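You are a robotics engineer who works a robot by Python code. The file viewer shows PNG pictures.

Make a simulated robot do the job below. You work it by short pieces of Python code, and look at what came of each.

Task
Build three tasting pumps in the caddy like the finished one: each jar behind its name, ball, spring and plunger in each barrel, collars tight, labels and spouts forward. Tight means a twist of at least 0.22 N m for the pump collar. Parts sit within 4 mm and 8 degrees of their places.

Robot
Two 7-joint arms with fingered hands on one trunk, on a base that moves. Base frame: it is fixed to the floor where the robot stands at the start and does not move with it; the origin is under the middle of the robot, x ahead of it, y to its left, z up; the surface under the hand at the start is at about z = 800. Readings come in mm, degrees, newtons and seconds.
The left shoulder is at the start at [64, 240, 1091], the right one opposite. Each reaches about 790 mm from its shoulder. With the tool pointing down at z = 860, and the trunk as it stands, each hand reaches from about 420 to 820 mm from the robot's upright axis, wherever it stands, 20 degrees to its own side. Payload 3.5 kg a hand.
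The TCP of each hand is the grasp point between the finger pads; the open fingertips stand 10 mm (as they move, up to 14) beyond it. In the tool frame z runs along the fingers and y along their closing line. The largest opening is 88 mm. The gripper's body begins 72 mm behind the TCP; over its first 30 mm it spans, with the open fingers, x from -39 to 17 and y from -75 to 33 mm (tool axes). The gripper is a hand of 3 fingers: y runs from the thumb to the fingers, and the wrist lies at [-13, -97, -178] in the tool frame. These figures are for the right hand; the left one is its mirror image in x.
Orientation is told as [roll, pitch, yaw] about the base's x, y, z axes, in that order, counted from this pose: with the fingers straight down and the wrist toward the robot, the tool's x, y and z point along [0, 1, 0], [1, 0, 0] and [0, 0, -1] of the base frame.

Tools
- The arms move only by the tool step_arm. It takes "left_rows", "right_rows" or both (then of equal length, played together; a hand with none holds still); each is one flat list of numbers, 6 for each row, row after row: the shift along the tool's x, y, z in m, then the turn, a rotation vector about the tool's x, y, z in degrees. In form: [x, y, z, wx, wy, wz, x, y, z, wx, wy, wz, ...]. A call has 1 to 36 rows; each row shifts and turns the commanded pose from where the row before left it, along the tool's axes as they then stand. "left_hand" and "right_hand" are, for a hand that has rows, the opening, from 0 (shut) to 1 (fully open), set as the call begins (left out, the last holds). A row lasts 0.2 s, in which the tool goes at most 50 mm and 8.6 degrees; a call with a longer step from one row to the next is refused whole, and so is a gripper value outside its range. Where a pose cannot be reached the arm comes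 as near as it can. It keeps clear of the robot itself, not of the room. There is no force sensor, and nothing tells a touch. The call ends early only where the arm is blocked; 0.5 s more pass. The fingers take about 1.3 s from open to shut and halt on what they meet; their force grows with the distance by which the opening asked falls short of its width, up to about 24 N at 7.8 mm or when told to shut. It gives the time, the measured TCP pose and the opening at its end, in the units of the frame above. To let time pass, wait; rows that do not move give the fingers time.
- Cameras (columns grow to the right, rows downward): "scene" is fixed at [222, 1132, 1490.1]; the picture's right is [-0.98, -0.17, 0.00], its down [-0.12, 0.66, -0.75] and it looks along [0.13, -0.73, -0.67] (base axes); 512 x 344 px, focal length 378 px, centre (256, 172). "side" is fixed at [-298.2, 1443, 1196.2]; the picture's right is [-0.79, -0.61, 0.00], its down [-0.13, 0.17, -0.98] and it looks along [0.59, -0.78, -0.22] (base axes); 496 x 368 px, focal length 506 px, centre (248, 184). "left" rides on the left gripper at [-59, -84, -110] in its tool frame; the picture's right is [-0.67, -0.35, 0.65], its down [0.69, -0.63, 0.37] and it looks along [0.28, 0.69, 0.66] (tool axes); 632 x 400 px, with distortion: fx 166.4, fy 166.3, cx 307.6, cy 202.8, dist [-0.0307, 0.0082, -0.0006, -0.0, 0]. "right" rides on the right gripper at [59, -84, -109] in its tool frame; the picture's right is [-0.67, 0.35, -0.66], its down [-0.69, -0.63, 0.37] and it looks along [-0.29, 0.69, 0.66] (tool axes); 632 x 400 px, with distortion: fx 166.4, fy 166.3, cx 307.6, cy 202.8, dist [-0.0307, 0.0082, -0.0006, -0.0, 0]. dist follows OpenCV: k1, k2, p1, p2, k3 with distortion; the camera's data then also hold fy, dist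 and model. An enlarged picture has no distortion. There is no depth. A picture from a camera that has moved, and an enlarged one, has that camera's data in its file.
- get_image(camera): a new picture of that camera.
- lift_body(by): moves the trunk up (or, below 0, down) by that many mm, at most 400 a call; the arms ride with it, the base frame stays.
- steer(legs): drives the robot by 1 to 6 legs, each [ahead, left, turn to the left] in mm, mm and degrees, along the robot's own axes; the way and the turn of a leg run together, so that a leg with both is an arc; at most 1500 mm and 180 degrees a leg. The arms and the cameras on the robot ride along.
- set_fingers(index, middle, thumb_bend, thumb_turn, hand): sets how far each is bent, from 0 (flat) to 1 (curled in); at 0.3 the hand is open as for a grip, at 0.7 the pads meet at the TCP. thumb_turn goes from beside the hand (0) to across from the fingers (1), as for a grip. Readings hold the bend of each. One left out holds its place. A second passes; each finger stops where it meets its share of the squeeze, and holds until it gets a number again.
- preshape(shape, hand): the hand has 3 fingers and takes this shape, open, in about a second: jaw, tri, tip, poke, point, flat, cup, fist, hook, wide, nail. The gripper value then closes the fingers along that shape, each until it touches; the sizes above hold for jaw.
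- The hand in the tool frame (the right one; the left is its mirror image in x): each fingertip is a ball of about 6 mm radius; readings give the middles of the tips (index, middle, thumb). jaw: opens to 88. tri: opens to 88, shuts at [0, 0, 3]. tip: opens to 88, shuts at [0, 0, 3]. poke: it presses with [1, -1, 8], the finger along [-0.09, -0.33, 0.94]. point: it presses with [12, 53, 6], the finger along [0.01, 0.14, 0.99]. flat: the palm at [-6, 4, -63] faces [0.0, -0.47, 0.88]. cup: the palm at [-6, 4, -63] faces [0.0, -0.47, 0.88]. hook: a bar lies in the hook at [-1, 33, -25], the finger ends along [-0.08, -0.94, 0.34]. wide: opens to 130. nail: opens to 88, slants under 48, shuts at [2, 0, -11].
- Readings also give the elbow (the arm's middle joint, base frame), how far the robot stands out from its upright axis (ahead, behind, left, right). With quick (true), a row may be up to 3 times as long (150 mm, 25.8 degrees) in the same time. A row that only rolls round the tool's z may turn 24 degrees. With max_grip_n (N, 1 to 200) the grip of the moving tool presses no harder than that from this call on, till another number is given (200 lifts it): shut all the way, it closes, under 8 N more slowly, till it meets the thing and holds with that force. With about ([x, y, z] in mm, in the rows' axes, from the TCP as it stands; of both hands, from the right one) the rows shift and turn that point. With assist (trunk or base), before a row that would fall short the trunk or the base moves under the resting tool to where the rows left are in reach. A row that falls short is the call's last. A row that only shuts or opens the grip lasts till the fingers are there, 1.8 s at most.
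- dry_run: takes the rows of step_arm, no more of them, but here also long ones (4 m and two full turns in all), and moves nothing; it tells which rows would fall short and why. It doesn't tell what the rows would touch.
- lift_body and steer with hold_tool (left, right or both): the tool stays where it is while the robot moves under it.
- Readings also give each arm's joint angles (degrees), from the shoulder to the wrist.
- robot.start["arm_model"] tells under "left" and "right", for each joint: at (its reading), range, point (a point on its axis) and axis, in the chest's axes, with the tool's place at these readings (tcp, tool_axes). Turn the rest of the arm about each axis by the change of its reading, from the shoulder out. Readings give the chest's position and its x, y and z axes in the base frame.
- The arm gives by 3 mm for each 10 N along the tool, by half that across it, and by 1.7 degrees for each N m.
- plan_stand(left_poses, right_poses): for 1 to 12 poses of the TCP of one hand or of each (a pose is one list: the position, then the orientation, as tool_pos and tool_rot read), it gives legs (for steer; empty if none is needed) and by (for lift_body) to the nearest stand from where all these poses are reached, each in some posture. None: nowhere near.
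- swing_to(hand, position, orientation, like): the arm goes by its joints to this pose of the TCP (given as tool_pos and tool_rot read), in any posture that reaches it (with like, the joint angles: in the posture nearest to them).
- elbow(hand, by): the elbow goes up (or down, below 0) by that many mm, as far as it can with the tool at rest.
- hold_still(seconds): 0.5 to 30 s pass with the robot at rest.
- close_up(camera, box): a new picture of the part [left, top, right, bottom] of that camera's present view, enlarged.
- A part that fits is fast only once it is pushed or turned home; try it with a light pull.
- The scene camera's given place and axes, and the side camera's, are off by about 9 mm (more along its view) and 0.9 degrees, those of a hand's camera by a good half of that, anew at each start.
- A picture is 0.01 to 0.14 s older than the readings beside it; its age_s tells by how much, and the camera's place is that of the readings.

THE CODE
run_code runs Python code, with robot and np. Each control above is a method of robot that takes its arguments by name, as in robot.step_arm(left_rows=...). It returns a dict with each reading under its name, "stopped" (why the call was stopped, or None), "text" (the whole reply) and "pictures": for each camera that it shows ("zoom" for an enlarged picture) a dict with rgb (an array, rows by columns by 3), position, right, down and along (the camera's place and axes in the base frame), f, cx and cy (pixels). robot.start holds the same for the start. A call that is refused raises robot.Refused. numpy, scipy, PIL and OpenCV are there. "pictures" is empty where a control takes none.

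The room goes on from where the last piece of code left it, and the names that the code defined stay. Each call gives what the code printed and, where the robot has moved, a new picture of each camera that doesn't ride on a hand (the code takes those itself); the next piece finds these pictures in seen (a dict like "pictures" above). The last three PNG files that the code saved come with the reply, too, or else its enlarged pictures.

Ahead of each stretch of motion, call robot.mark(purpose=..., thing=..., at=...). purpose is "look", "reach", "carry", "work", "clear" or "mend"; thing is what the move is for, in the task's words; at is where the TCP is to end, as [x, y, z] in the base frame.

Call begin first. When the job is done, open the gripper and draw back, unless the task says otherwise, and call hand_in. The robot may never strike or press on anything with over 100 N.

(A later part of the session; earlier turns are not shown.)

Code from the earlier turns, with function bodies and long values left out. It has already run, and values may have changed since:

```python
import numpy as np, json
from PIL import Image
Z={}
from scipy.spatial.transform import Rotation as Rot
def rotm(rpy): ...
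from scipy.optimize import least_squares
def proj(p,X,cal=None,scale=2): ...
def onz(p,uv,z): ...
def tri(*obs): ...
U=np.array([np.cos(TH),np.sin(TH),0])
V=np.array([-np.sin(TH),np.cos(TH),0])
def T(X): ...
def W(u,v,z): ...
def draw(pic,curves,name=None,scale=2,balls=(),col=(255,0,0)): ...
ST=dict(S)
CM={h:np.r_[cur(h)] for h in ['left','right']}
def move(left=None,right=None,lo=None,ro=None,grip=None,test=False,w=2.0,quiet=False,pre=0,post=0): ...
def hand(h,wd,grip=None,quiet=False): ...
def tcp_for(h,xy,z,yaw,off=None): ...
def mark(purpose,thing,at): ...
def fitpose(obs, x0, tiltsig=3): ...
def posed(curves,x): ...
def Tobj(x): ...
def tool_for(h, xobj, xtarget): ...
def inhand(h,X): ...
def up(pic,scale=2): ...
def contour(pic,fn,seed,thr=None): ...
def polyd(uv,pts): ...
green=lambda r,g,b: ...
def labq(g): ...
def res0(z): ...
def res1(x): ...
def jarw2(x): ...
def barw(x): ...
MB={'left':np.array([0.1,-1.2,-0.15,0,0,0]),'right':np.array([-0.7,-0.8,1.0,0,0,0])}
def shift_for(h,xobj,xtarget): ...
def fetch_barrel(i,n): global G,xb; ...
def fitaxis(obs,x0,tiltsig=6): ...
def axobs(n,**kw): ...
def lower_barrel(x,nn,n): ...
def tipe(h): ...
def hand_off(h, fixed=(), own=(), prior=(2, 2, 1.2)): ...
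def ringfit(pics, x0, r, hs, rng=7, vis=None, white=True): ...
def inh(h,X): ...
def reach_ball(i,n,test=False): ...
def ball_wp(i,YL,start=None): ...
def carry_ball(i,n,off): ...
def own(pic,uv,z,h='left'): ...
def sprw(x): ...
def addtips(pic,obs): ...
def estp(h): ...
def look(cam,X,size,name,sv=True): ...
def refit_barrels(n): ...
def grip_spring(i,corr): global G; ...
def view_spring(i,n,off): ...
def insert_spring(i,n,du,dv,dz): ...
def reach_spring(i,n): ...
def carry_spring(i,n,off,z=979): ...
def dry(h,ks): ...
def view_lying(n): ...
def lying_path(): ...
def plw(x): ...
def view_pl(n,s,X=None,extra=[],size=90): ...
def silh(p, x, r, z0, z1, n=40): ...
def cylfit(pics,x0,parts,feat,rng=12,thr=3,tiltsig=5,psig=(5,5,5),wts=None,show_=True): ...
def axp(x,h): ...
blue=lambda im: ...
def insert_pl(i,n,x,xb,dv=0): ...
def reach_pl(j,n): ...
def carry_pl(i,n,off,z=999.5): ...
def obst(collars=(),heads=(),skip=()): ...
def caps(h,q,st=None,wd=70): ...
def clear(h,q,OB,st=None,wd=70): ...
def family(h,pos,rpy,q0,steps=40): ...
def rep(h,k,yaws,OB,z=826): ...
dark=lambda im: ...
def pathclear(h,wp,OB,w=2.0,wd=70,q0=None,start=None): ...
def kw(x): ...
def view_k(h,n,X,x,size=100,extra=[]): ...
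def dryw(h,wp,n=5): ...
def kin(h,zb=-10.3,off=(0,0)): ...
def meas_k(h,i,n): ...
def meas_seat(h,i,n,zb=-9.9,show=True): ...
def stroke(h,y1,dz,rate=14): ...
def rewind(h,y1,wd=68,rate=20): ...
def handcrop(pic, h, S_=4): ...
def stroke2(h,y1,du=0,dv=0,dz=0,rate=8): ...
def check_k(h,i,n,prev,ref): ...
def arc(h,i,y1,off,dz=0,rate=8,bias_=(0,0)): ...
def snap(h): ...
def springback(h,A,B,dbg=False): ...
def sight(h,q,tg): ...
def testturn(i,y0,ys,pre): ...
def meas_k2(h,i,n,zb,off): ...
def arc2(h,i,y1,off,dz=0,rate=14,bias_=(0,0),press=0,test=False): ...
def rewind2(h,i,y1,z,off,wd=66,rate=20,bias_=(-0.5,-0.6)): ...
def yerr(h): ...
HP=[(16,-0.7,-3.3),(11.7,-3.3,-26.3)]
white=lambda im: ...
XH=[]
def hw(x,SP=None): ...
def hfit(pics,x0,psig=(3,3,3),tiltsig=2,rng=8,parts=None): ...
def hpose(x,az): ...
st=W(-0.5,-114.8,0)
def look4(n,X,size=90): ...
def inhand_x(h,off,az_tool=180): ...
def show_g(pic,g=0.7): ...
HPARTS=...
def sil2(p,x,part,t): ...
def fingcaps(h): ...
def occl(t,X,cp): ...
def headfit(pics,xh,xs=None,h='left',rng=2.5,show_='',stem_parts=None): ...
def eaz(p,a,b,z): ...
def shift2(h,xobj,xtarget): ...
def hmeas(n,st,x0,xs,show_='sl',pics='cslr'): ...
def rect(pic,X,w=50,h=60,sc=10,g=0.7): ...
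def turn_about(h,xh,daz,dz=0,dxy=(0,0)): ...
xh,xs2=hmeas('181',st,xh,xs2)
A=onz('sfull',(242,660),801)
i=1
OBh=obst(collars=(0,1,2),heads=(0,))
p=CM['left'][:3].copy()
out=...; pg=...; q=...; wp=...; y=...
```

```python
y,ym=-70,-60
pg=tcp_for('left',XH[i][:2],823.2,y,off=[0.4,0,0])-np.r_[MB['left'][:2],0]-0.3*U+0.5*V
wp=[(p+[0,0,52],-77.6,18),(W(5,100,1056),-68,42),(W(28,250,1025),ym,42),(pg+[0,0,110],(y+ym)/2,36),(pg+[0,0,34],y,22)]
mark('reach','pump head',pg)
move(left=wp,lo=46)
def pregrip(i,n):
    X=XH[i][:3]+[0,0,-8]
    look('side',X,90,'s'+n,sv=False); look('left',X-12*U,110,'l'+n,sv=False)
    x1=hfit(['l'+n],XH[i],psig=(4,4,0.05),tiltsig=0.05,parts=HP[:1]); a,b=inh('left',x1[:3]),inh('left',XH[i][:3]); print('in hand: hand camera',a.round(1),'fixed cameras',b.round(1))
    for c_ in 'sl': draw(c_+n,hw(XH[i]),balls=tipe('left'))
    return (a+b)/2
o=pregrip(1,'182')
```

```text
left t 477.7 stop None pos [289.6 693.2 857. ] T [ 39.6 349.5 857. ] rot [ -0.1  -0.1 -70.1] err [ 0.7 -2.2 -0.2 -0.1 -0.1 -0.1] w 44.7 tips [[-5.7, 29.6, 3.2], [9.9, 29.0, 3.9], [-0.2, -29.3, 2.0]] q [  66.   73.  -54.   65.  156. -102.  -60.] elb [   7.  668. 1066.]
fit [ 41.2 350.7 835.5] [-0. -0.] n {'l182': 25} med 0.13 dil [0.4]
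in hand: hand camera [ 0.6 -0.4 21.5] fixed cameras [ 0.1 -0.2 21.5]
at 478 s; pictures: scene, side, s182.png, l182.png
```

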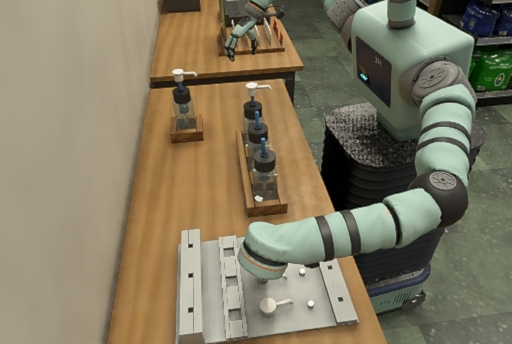

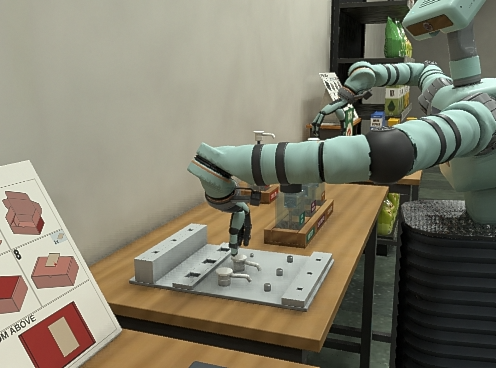

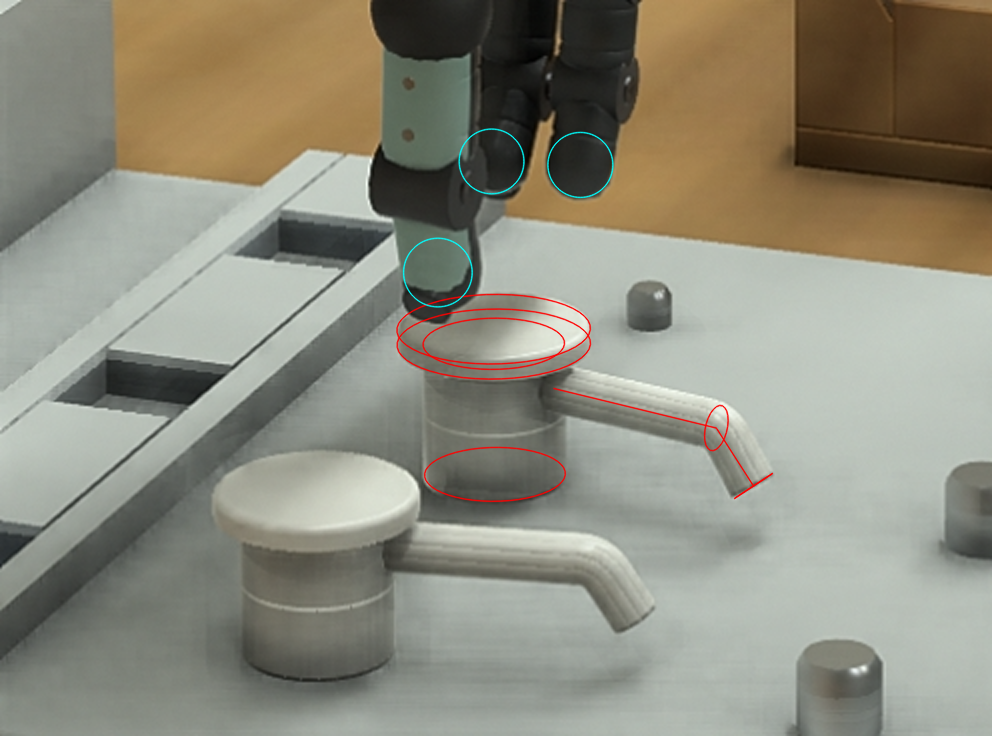

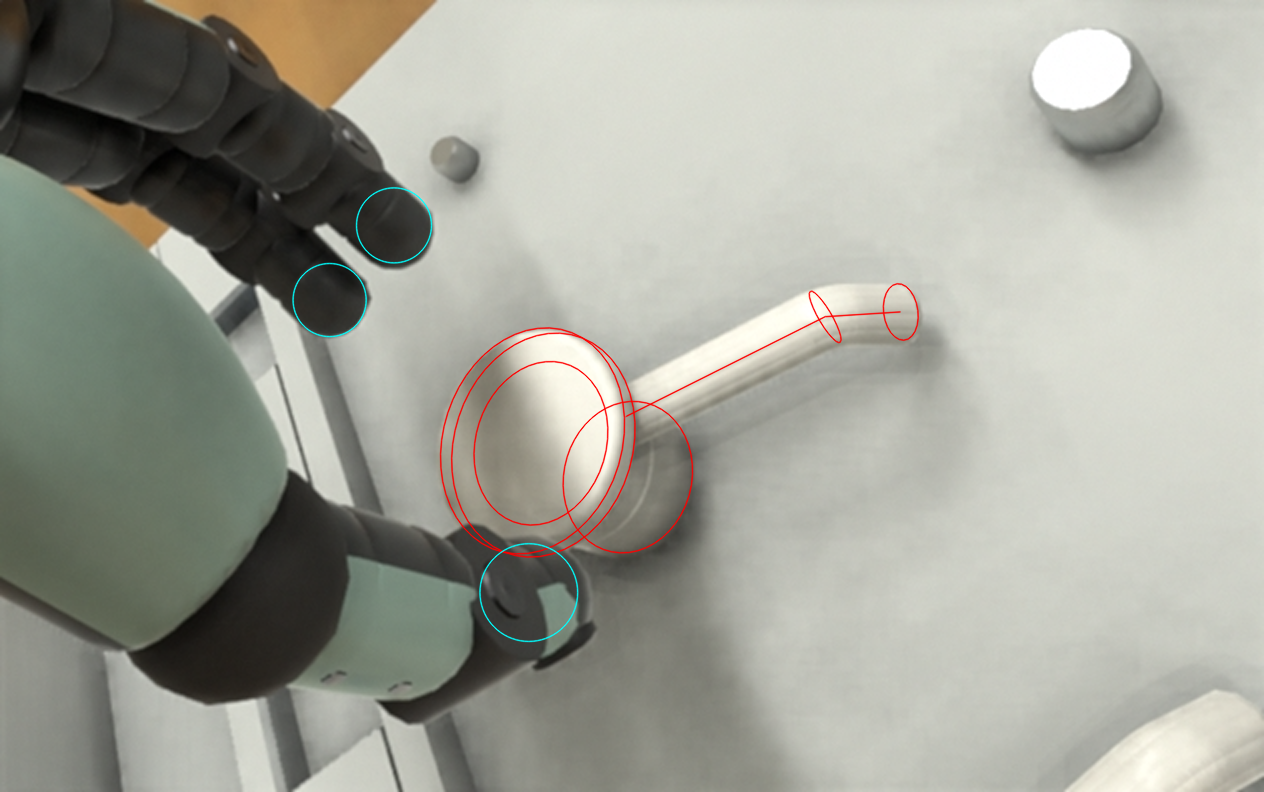

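```python
p=CM['left'][:3]+rotm([0,0,y])@[0.1,-0.2,0]; p[2]=822.6
move(left=[(p+[0,0,14],y,14),(p,y,8)])
o=pregrip(1,'183')
if abs(o[0]-0.5)>1.0:
    move(left=[(p+rotm([0,0,y])@[o[0]-0.5,0,0],y,2)],w=1,lo=32,quiet=True)
hand('left',15.0,grip=14)
X=XH[i][:3]+[0,0,-8]
look('side',X,90,'s184',sv=False); look('left',X-12*U,90,'l184',sv=False)
xh,_=headfit(['s184','l184'],XH[i]+[0,0,0.5,0,0,0],None,show_='sl')
```

```text
left t 479.4 stop None pos [291.1 695.3 820.6] T [ 41.7 351.1 820.6] rot [ -0.2  -0.1 -70.1] err [ 2.2 -0.4 -2.  -0.2 -0.1 -0.1] w 44.7 tips [[-5.7, 29.6, 3.2], [9.9, 29.0, 3.9], [-0.2, -29.3, 2.0]] q [  63.   70.  -53.   62.  153. -100.  -64.] elb [  10.  666. 1047.]
fit [ 41.7 351.1 835.5] [-0. -0.] n {'l183': 35} med 0.18 dil [0.6]
in hand: hand camera [  0.2  -0.3 -14.3] fixed cameras [ -0.8   0.2 -14.3]
left t 480.5 stop None pos [291.2 695.8 820.8] T [ 41.9 351.5 820.8] rot [ -0.1  -0.1 -70.1] err [ 2.3  0.1 -1.8 -0.1 -0.1 -0.1] w 19.2 tips [[-5.7, 14.2, 3.0], [9.0, 13.9, 3.6], [0.1, -14.6, 2.7]] q [  63.   70.  -53.   62.  153. -100.  -64.] elb [  10.  666. 1047.]
head top [ 41.5 350.8 836.8] bottom [ 40.5 351.6 810.5] lean u,v 2.2 -1.7 spout az 185.7 n {'s184': [72, 0], 'l184': [67, 0]} off {'l184': array([-0.5, -0.6,  0.2])}
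in hand [ -0.2   0.3 -15.4]
at 480 s; pictures: scene, side, l183.png, s184.png, l184.png
```

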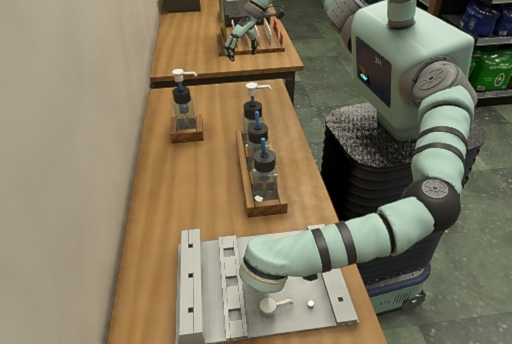

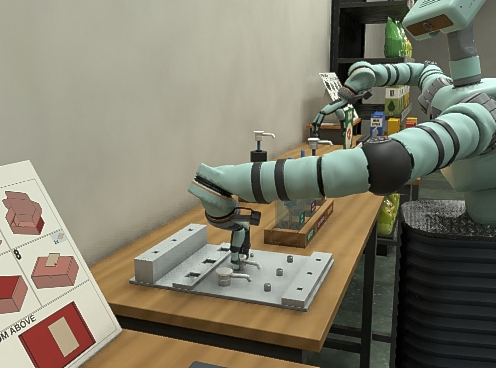

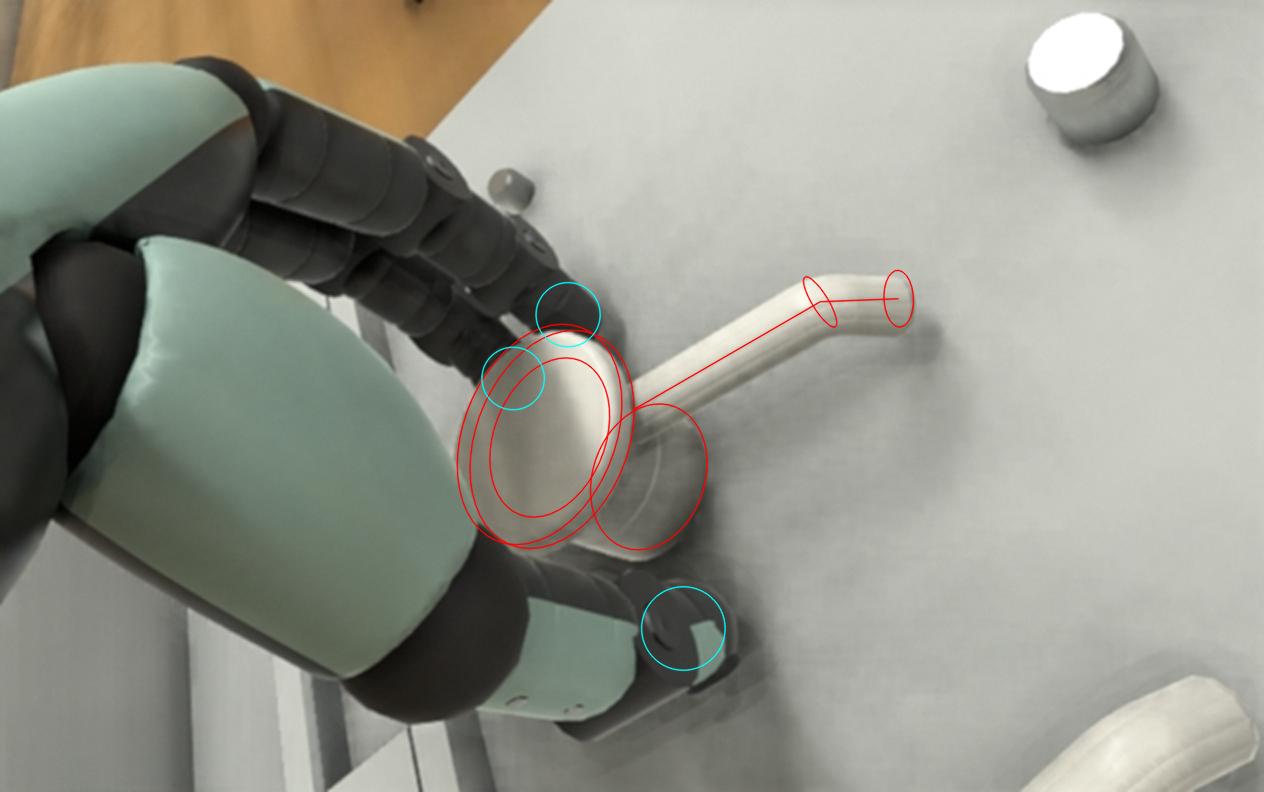

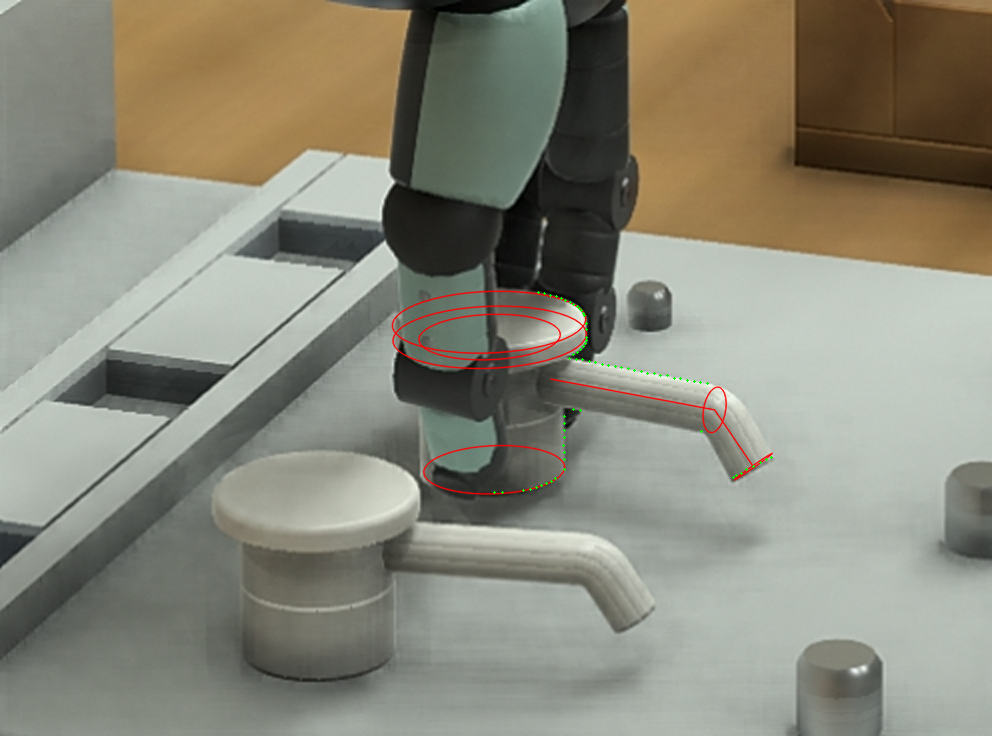

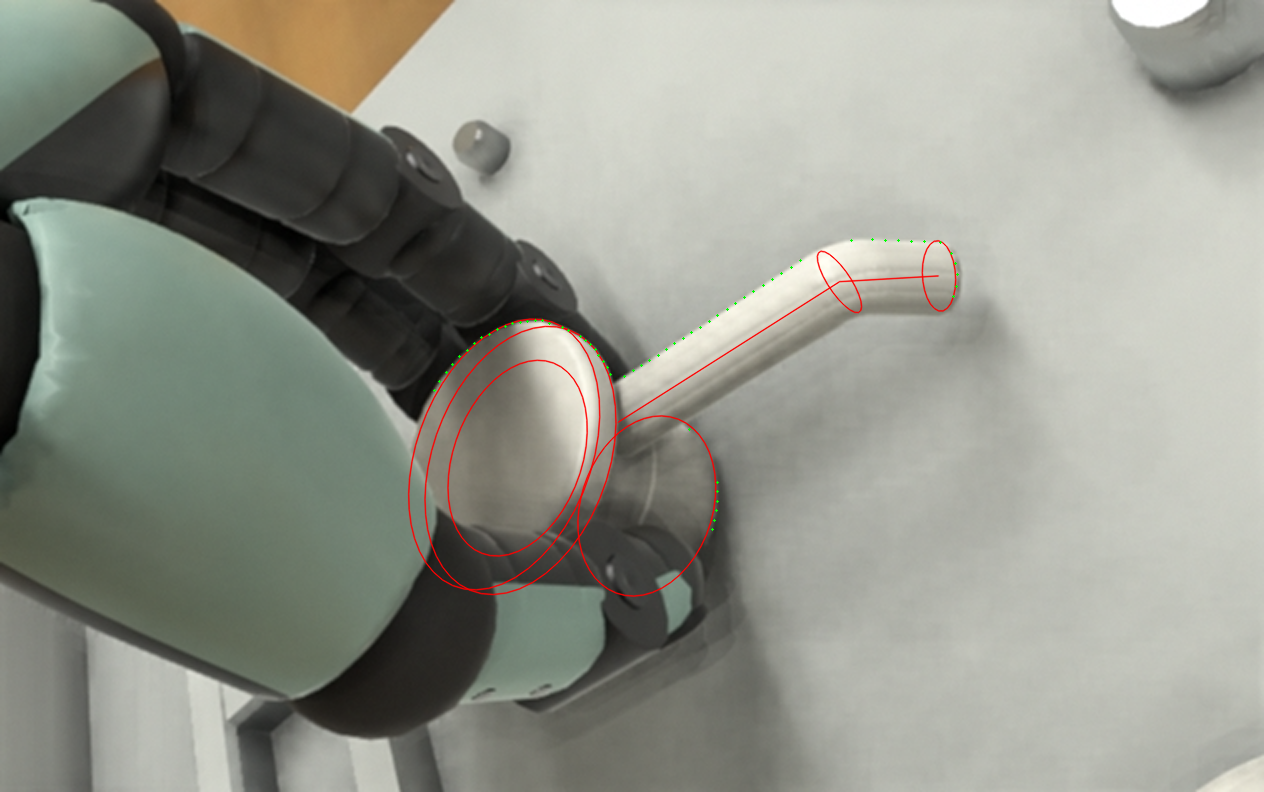

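```python
k=1; st=W(0.8,0.5,0)
p=CM['left'][:3].copy()
tg=np.r_[st[:2],1006+26.3,0,0,196.0]
kt=shift2('left',xh,tg); print(kt)
pt=kt[:3]; rt=kt[3:]
mark('carry','pump head onto the black vinegar pump',pt-[0,0,17])
OBp=obst(collars=(0,1,2),heads=(0,),skip=(k,))
wp=[(p+[0,0,22],y,9),(W(38,315,940),-64,32),(W(25,225,1046),-60,34),(pt+[0,0,38]+50*V,rt,36),(pt+[0,0,18],rt,22),(pt,rt,9)]
q,out=pathclear('left',wp,OBp,wd=24); print([o[0][0] for o in out])
move(left=wp)
def hstop(n,st,x0,show_='sl'):
    look4(n,np.r_[st[:2],1012]-16*U,66)
    return headfit([c+n for c in 'cslr'],x0,np.r_[st[:2],1001,0,0,0],show_=show_,rng=3.5)
xh,xs=hstop('185',st,tg,'csl')
```

```text
[ 352.13798037  348.0947011  1018.02610368    2.08221423   -1.86746055  -59.65739118]
22 rows; least ((39, 'fing', 'stem2'), 1100, np.float64(0.0)) row 13 ; end ((59, 'fing', 'head0'), 1078, np.float64(0.0))
[158, 158, 157, 152, 142, 133, 126, 118, 109, 100, 90, 70, 48, 39, 41, 49, 62, 73, 71, 63, 60, 59]
left t 485.9 stop None pos [ 351.8  347.7 1016.6] T [  -1.     0.8 1016.6] rot [  2.2  -1.8 -59.9] err [-0.3 -0.4 -1.4  0.1  0.1 -0.2] w 15.2 tips [[-5.1, 13.0, 2.9], [9.0, 12.9, 2.8], [-0.5, -14.0, 3.8]] q [ 94.  61. -58. 113. 126. -72.   9.] elb [ 101.  634. 1137.]
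head top [   0.9   -4.3 1029.4] bottom [   2.7   -7.7 1003.4] lean u,v -3.7 7.5 spout az 198.0 n {'c185': [0, 58], 's185': [46, 62], 'l185': [5, 46], 'r185': [0, 0]} off {'l185': array([-0.8, -1.8, -0.1]), 'r185': array([-0.,  0.,  0.])}
stem top [   2.2   -0.5 1001. ] lean u,v 1.3 -1.4
in hand [  0.4   5.2 -12.4]
at 486 s; pictures: scene, side, c185.png, s185.png, l185.png
```

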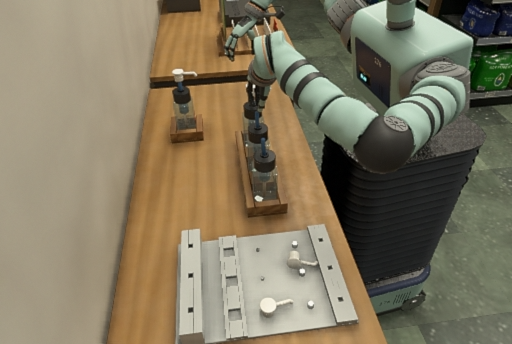

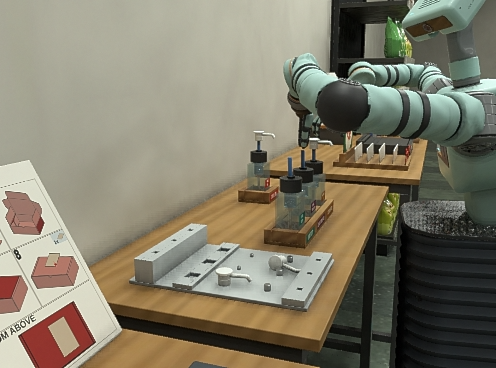

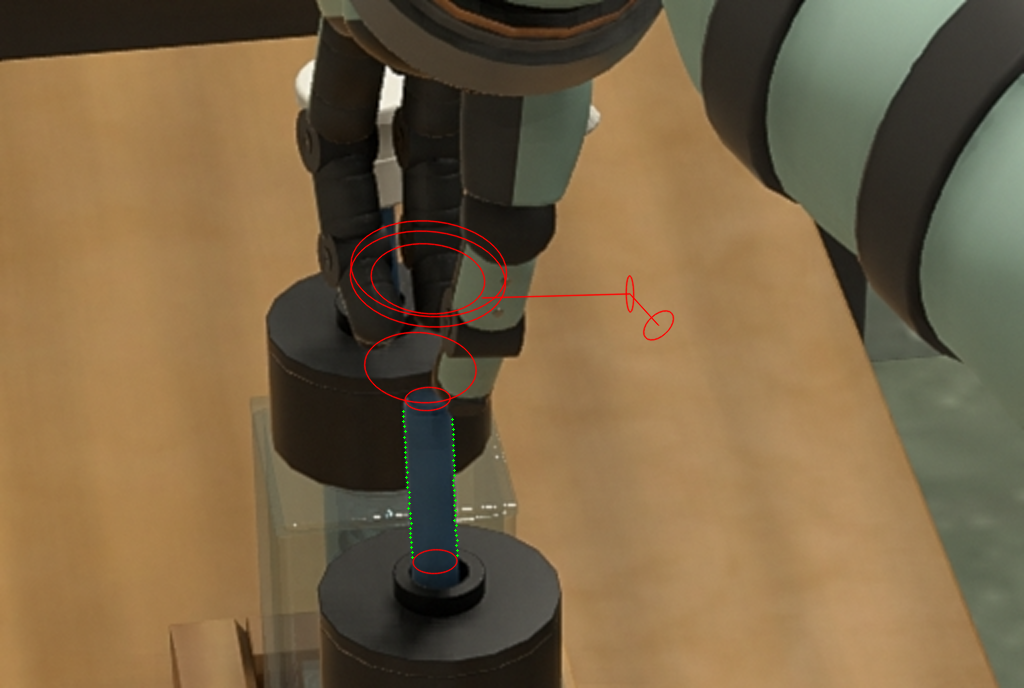

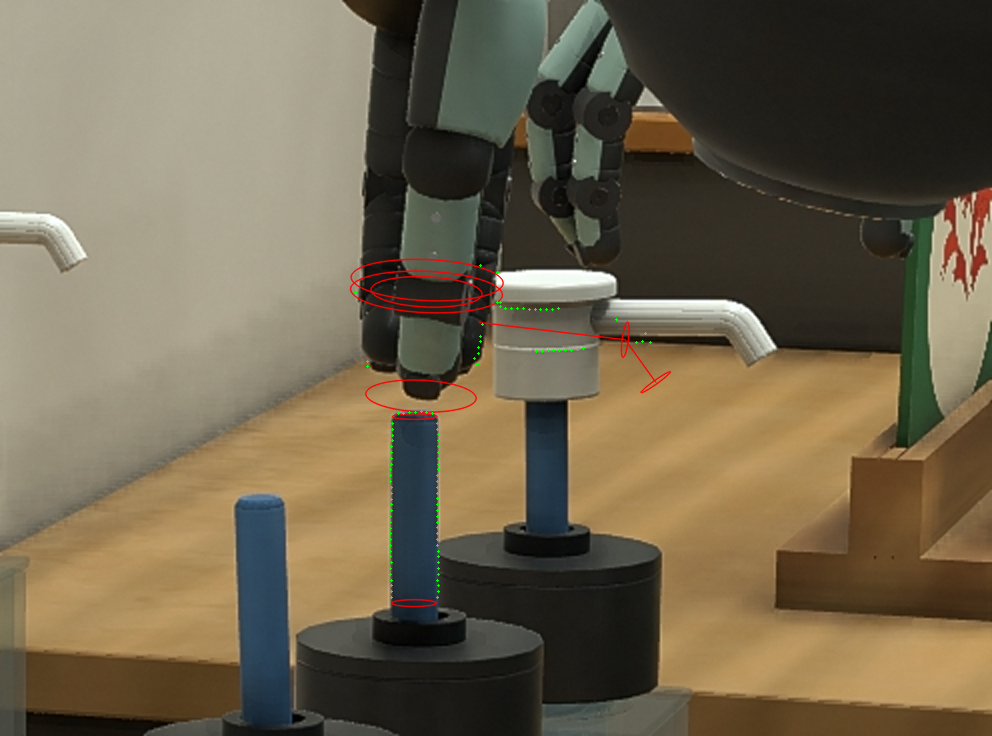

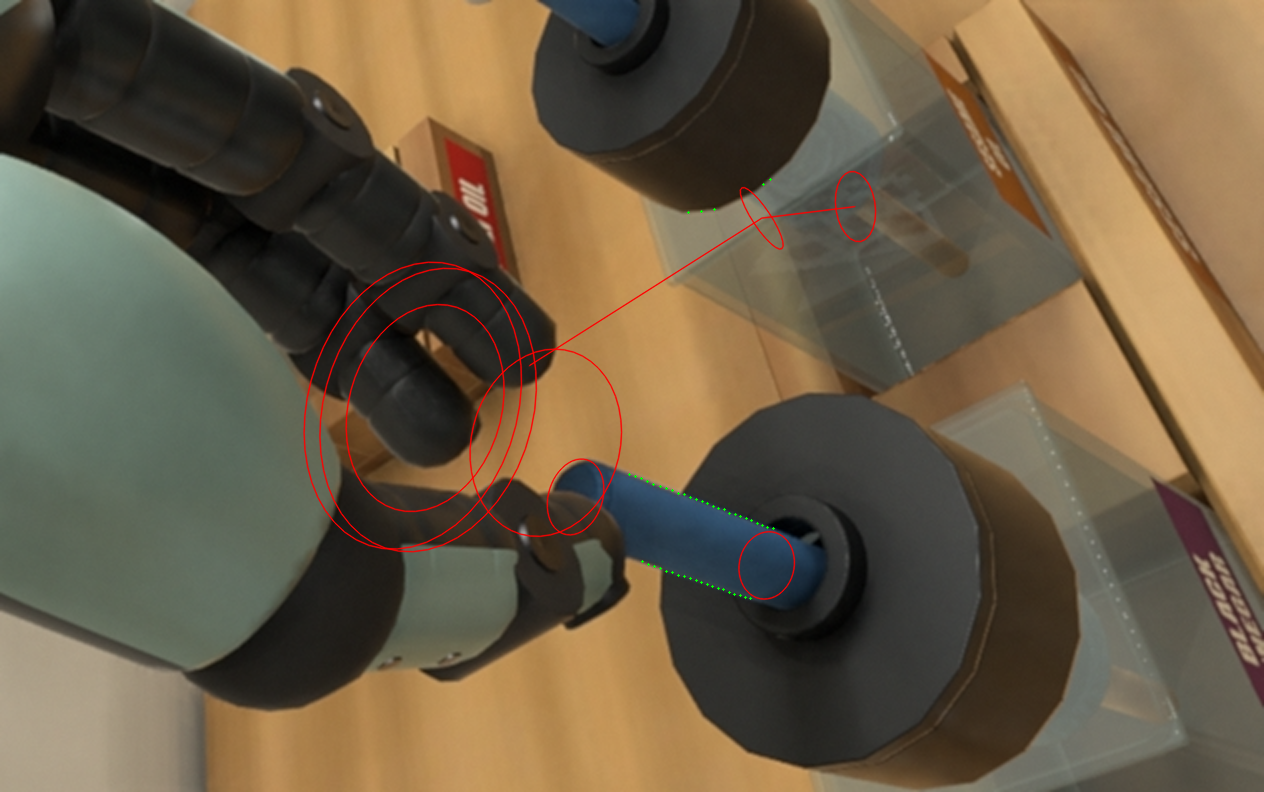

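```python
p=dict(robot.get_image(camera='scene')['pictures']['scene']); p['cam']='scene'; Z['cfull']=p
X=onz('cfull',(2*298,2*261),822); print(T(X))
look('scene',X,90,'c186',sv=False); look('side',X,90,'s186',sv=False)
show_g('c186',1); show_g('s186',1)
p=robot.get_image(camera='right')['pictures']['right']; Image.fromarray(p['rgb']).resize((1264,800),Image.BICUBIC).save('rfull.png')
```

```text
[-40.3 324.9 822. ]
at 486 s; pictures: c186.png, s186.png, rfull.png
```

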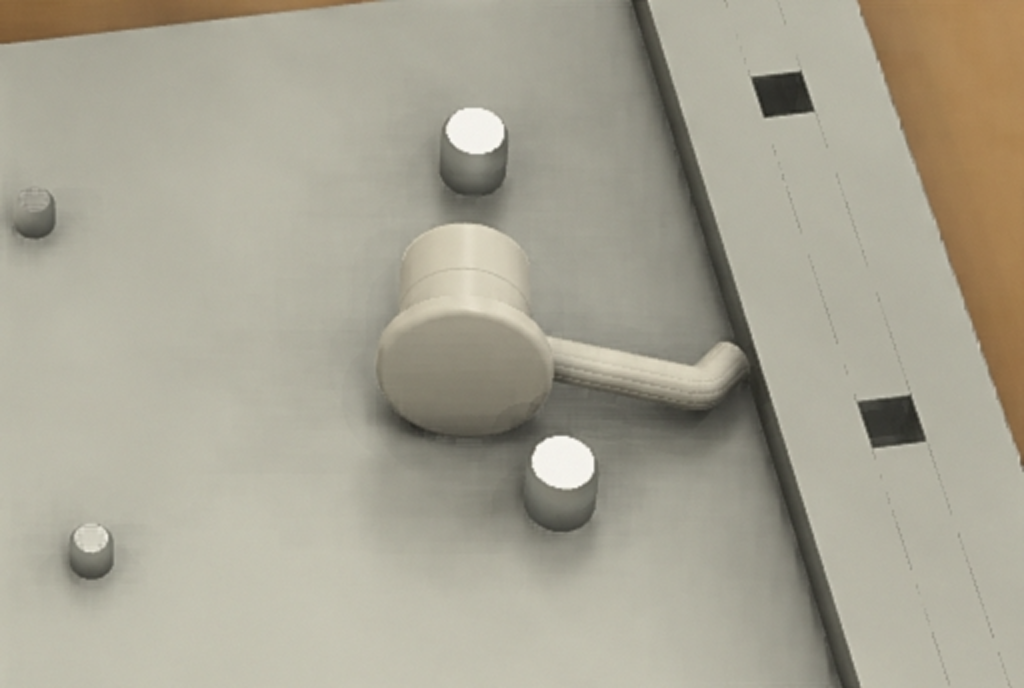

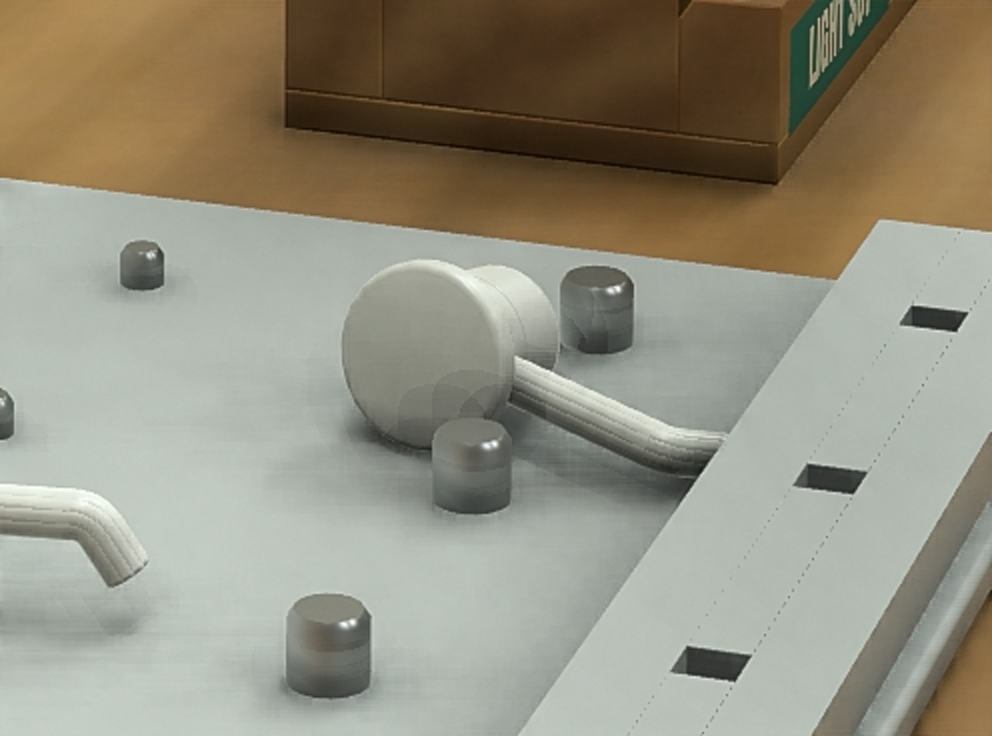

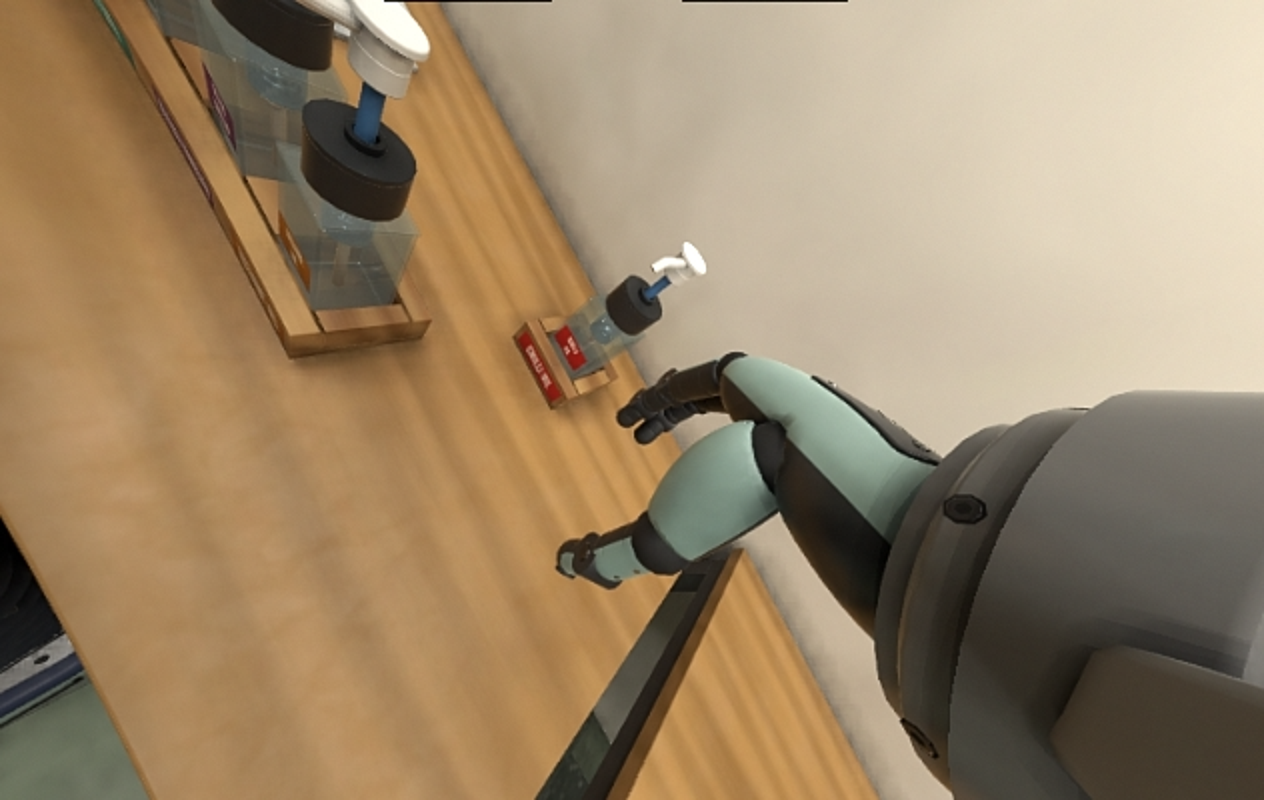

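```python
cap,e=tri(('c186',(466,371)),('s186',(422,356))); tip=onz('c186',(735,360),813); print(T(cap),e,T(tip))
zh=np.cos(np.radians(10.5))*V+np.array([0,0,np.sin(np.radians(10.5))]); 
def frame_to_x(o,xa,za):
    za=za/np.linalg.norm(za); xa=xa-(xa@za)*za; xa/=np.linalg.norm(xa); R=np.c_[xa,np.cross(za,xa),za]; e=Rot.from_matrix(R).as_euler('ZYX',degrees=True); return np.r_[o,e[2],e[1],e[0]]
x0=frame_to_x(cap,-U+0.08*V+[0,0,-0.24],zh+0.08*U)
for c_ in 'cs': draw(c_+'186',hw(x0))
pg0,e0=tri(('c186',(475,131)),('s186',(597,275))); pg1,e1=tri(('c186',(563,463)),('s186',(472,431))); print('pegs',T(pg0),e0,T(pg1),e1)
print('rail',T(onz('c186',(648,0),821)),T(onz('c186',(858,688),821)))
```

```text
[-29.9 332.  825.3] [0.3, 0.3] [-81.8 328.  813. ]
pegs [-44.2 275.6 821.1] [0.1, 0.1] [-43.9 350.3 820.8] [0.1, 0.1]
rail [-84.3 248.9 821. ] [-83.3 401.5 821. ]
at 486 s; pictures: c186.png, s186.png
```

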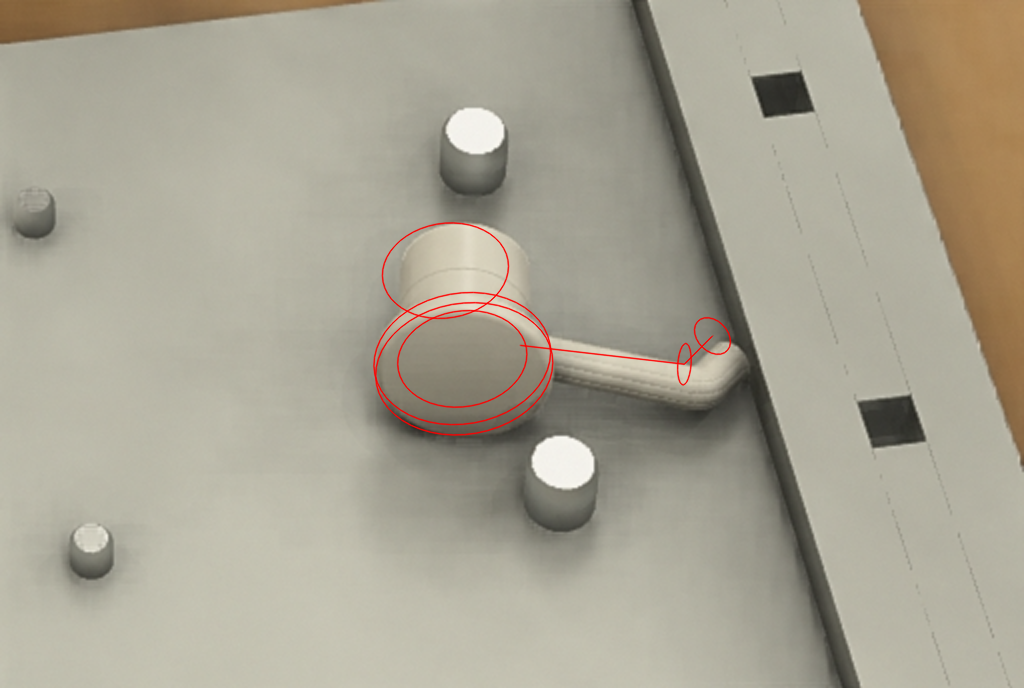

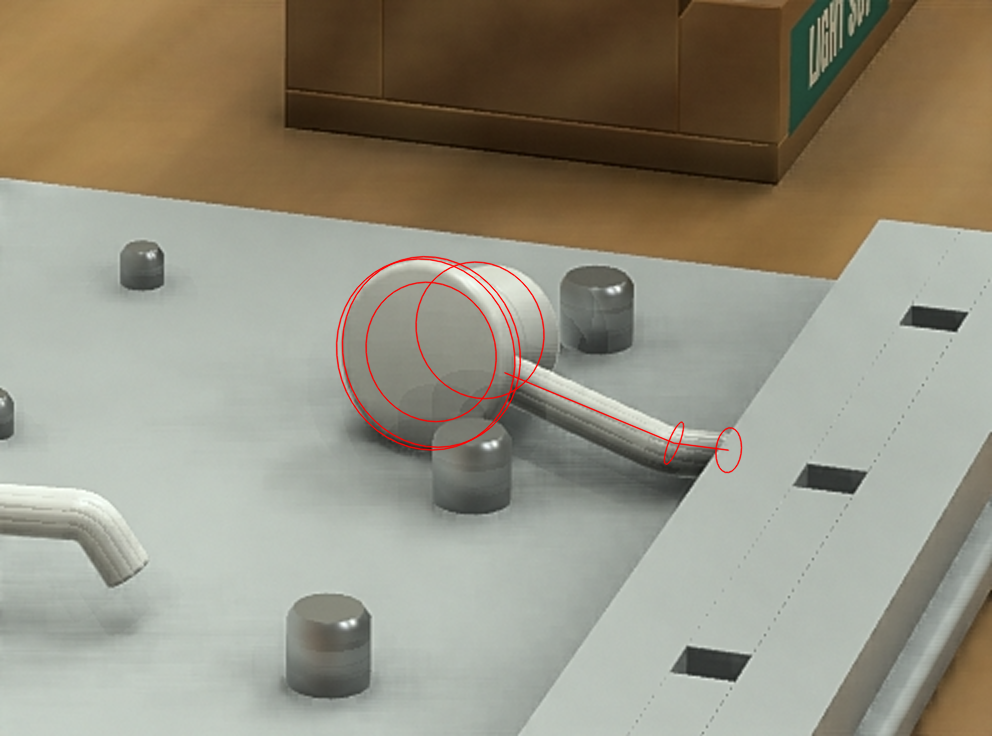

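```python
from scipy.spatial import ConvexHull
def partpts(j):
    a,b,r,_=HPARTS[j]; a=np.array(a,float); b=np.array(b,float); ez=(b-a)/np.linalg.norm(b-a); e2=np.array([0,1.,0]); e1=np.cross(e2,ez); t=np.linspace(0,2*np.pi,90,endpoint=False)[:,None]
    return np.r_[a+r*(np.cos(t)*e1+np.sin(t)*e2),b+r*(np.cos(t)*e1+np.sin(t)*e2)]
def pickfit(picks,x0):
    R0=Tobj(x0)[:3,:3]
    def mk(z): R=Rot.from_rotvec(np.radians(z[3:])).as_matrix()@R0; return frame_to_x(x0[:3]+z[:3],R[:,0],R[:,2])
    def res(z):
        x=mk(z); r=[]
        for p,j,pts in picks:
            eq=ConvexHull(proj(Z[p],posed([partpts(j)],x)[0])).equations; r+=list((np.array(pts,float)@eq[:,:2].T+eq[:,2]).max(1))
        return np.array(r)
    s=least_squares(res,np.zeros(6),diff_step=None,x_scale=1.0); x=mk(s.x); R=Tobj(x)[:3,:3]
    print('rms px',np.sqrt((s.fun**2).mean()).round(2),'top',T(x[:3]),'axis',np.round([R[:,2]@U,R[:,2]@V,R[2,2]],3),'spout',np.round([R[:,0]@U,R[:,0]@V,R[2,0]],3)); return x
picks=[('c186',1,[(401,275),(401,300),(528,275),(530,305),(465,223),(430,232),(505,236)]),('c186',0,[(377,365),(466,435),(410,418),(530,413),(554,365),(465,296)]),
('c186',2,[(570,340),(670,363),(570,384),(670,405)]),('s186',0,[(342,352),(365,288),(420,259),(375,425),(415,447)]),('s186',1,[(498,265),(545,292),(558,335)]),('s186',2,[(530,365),(655,422),(520,408),(645,465)])]
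XL=pickfit(picks,x0)
for c_ in 'cs': draw(c_+'186',hw(XL))
print('lowest points',[posed([partpts(j)],XL)[0][:,2].min().round(1) for j in range(4)])
```

```text
rms px 1.33 top [-29.9 332.2 825.1] axis [0.215 0.963 0.164] spout [-0.946  0.247 -0.209]
lowest points [np.float64(808.9), np.float64(809.3), np.float64(811.0), np.float64(808.0)]
at 486 s; pictures: c186.png, s186.png
```

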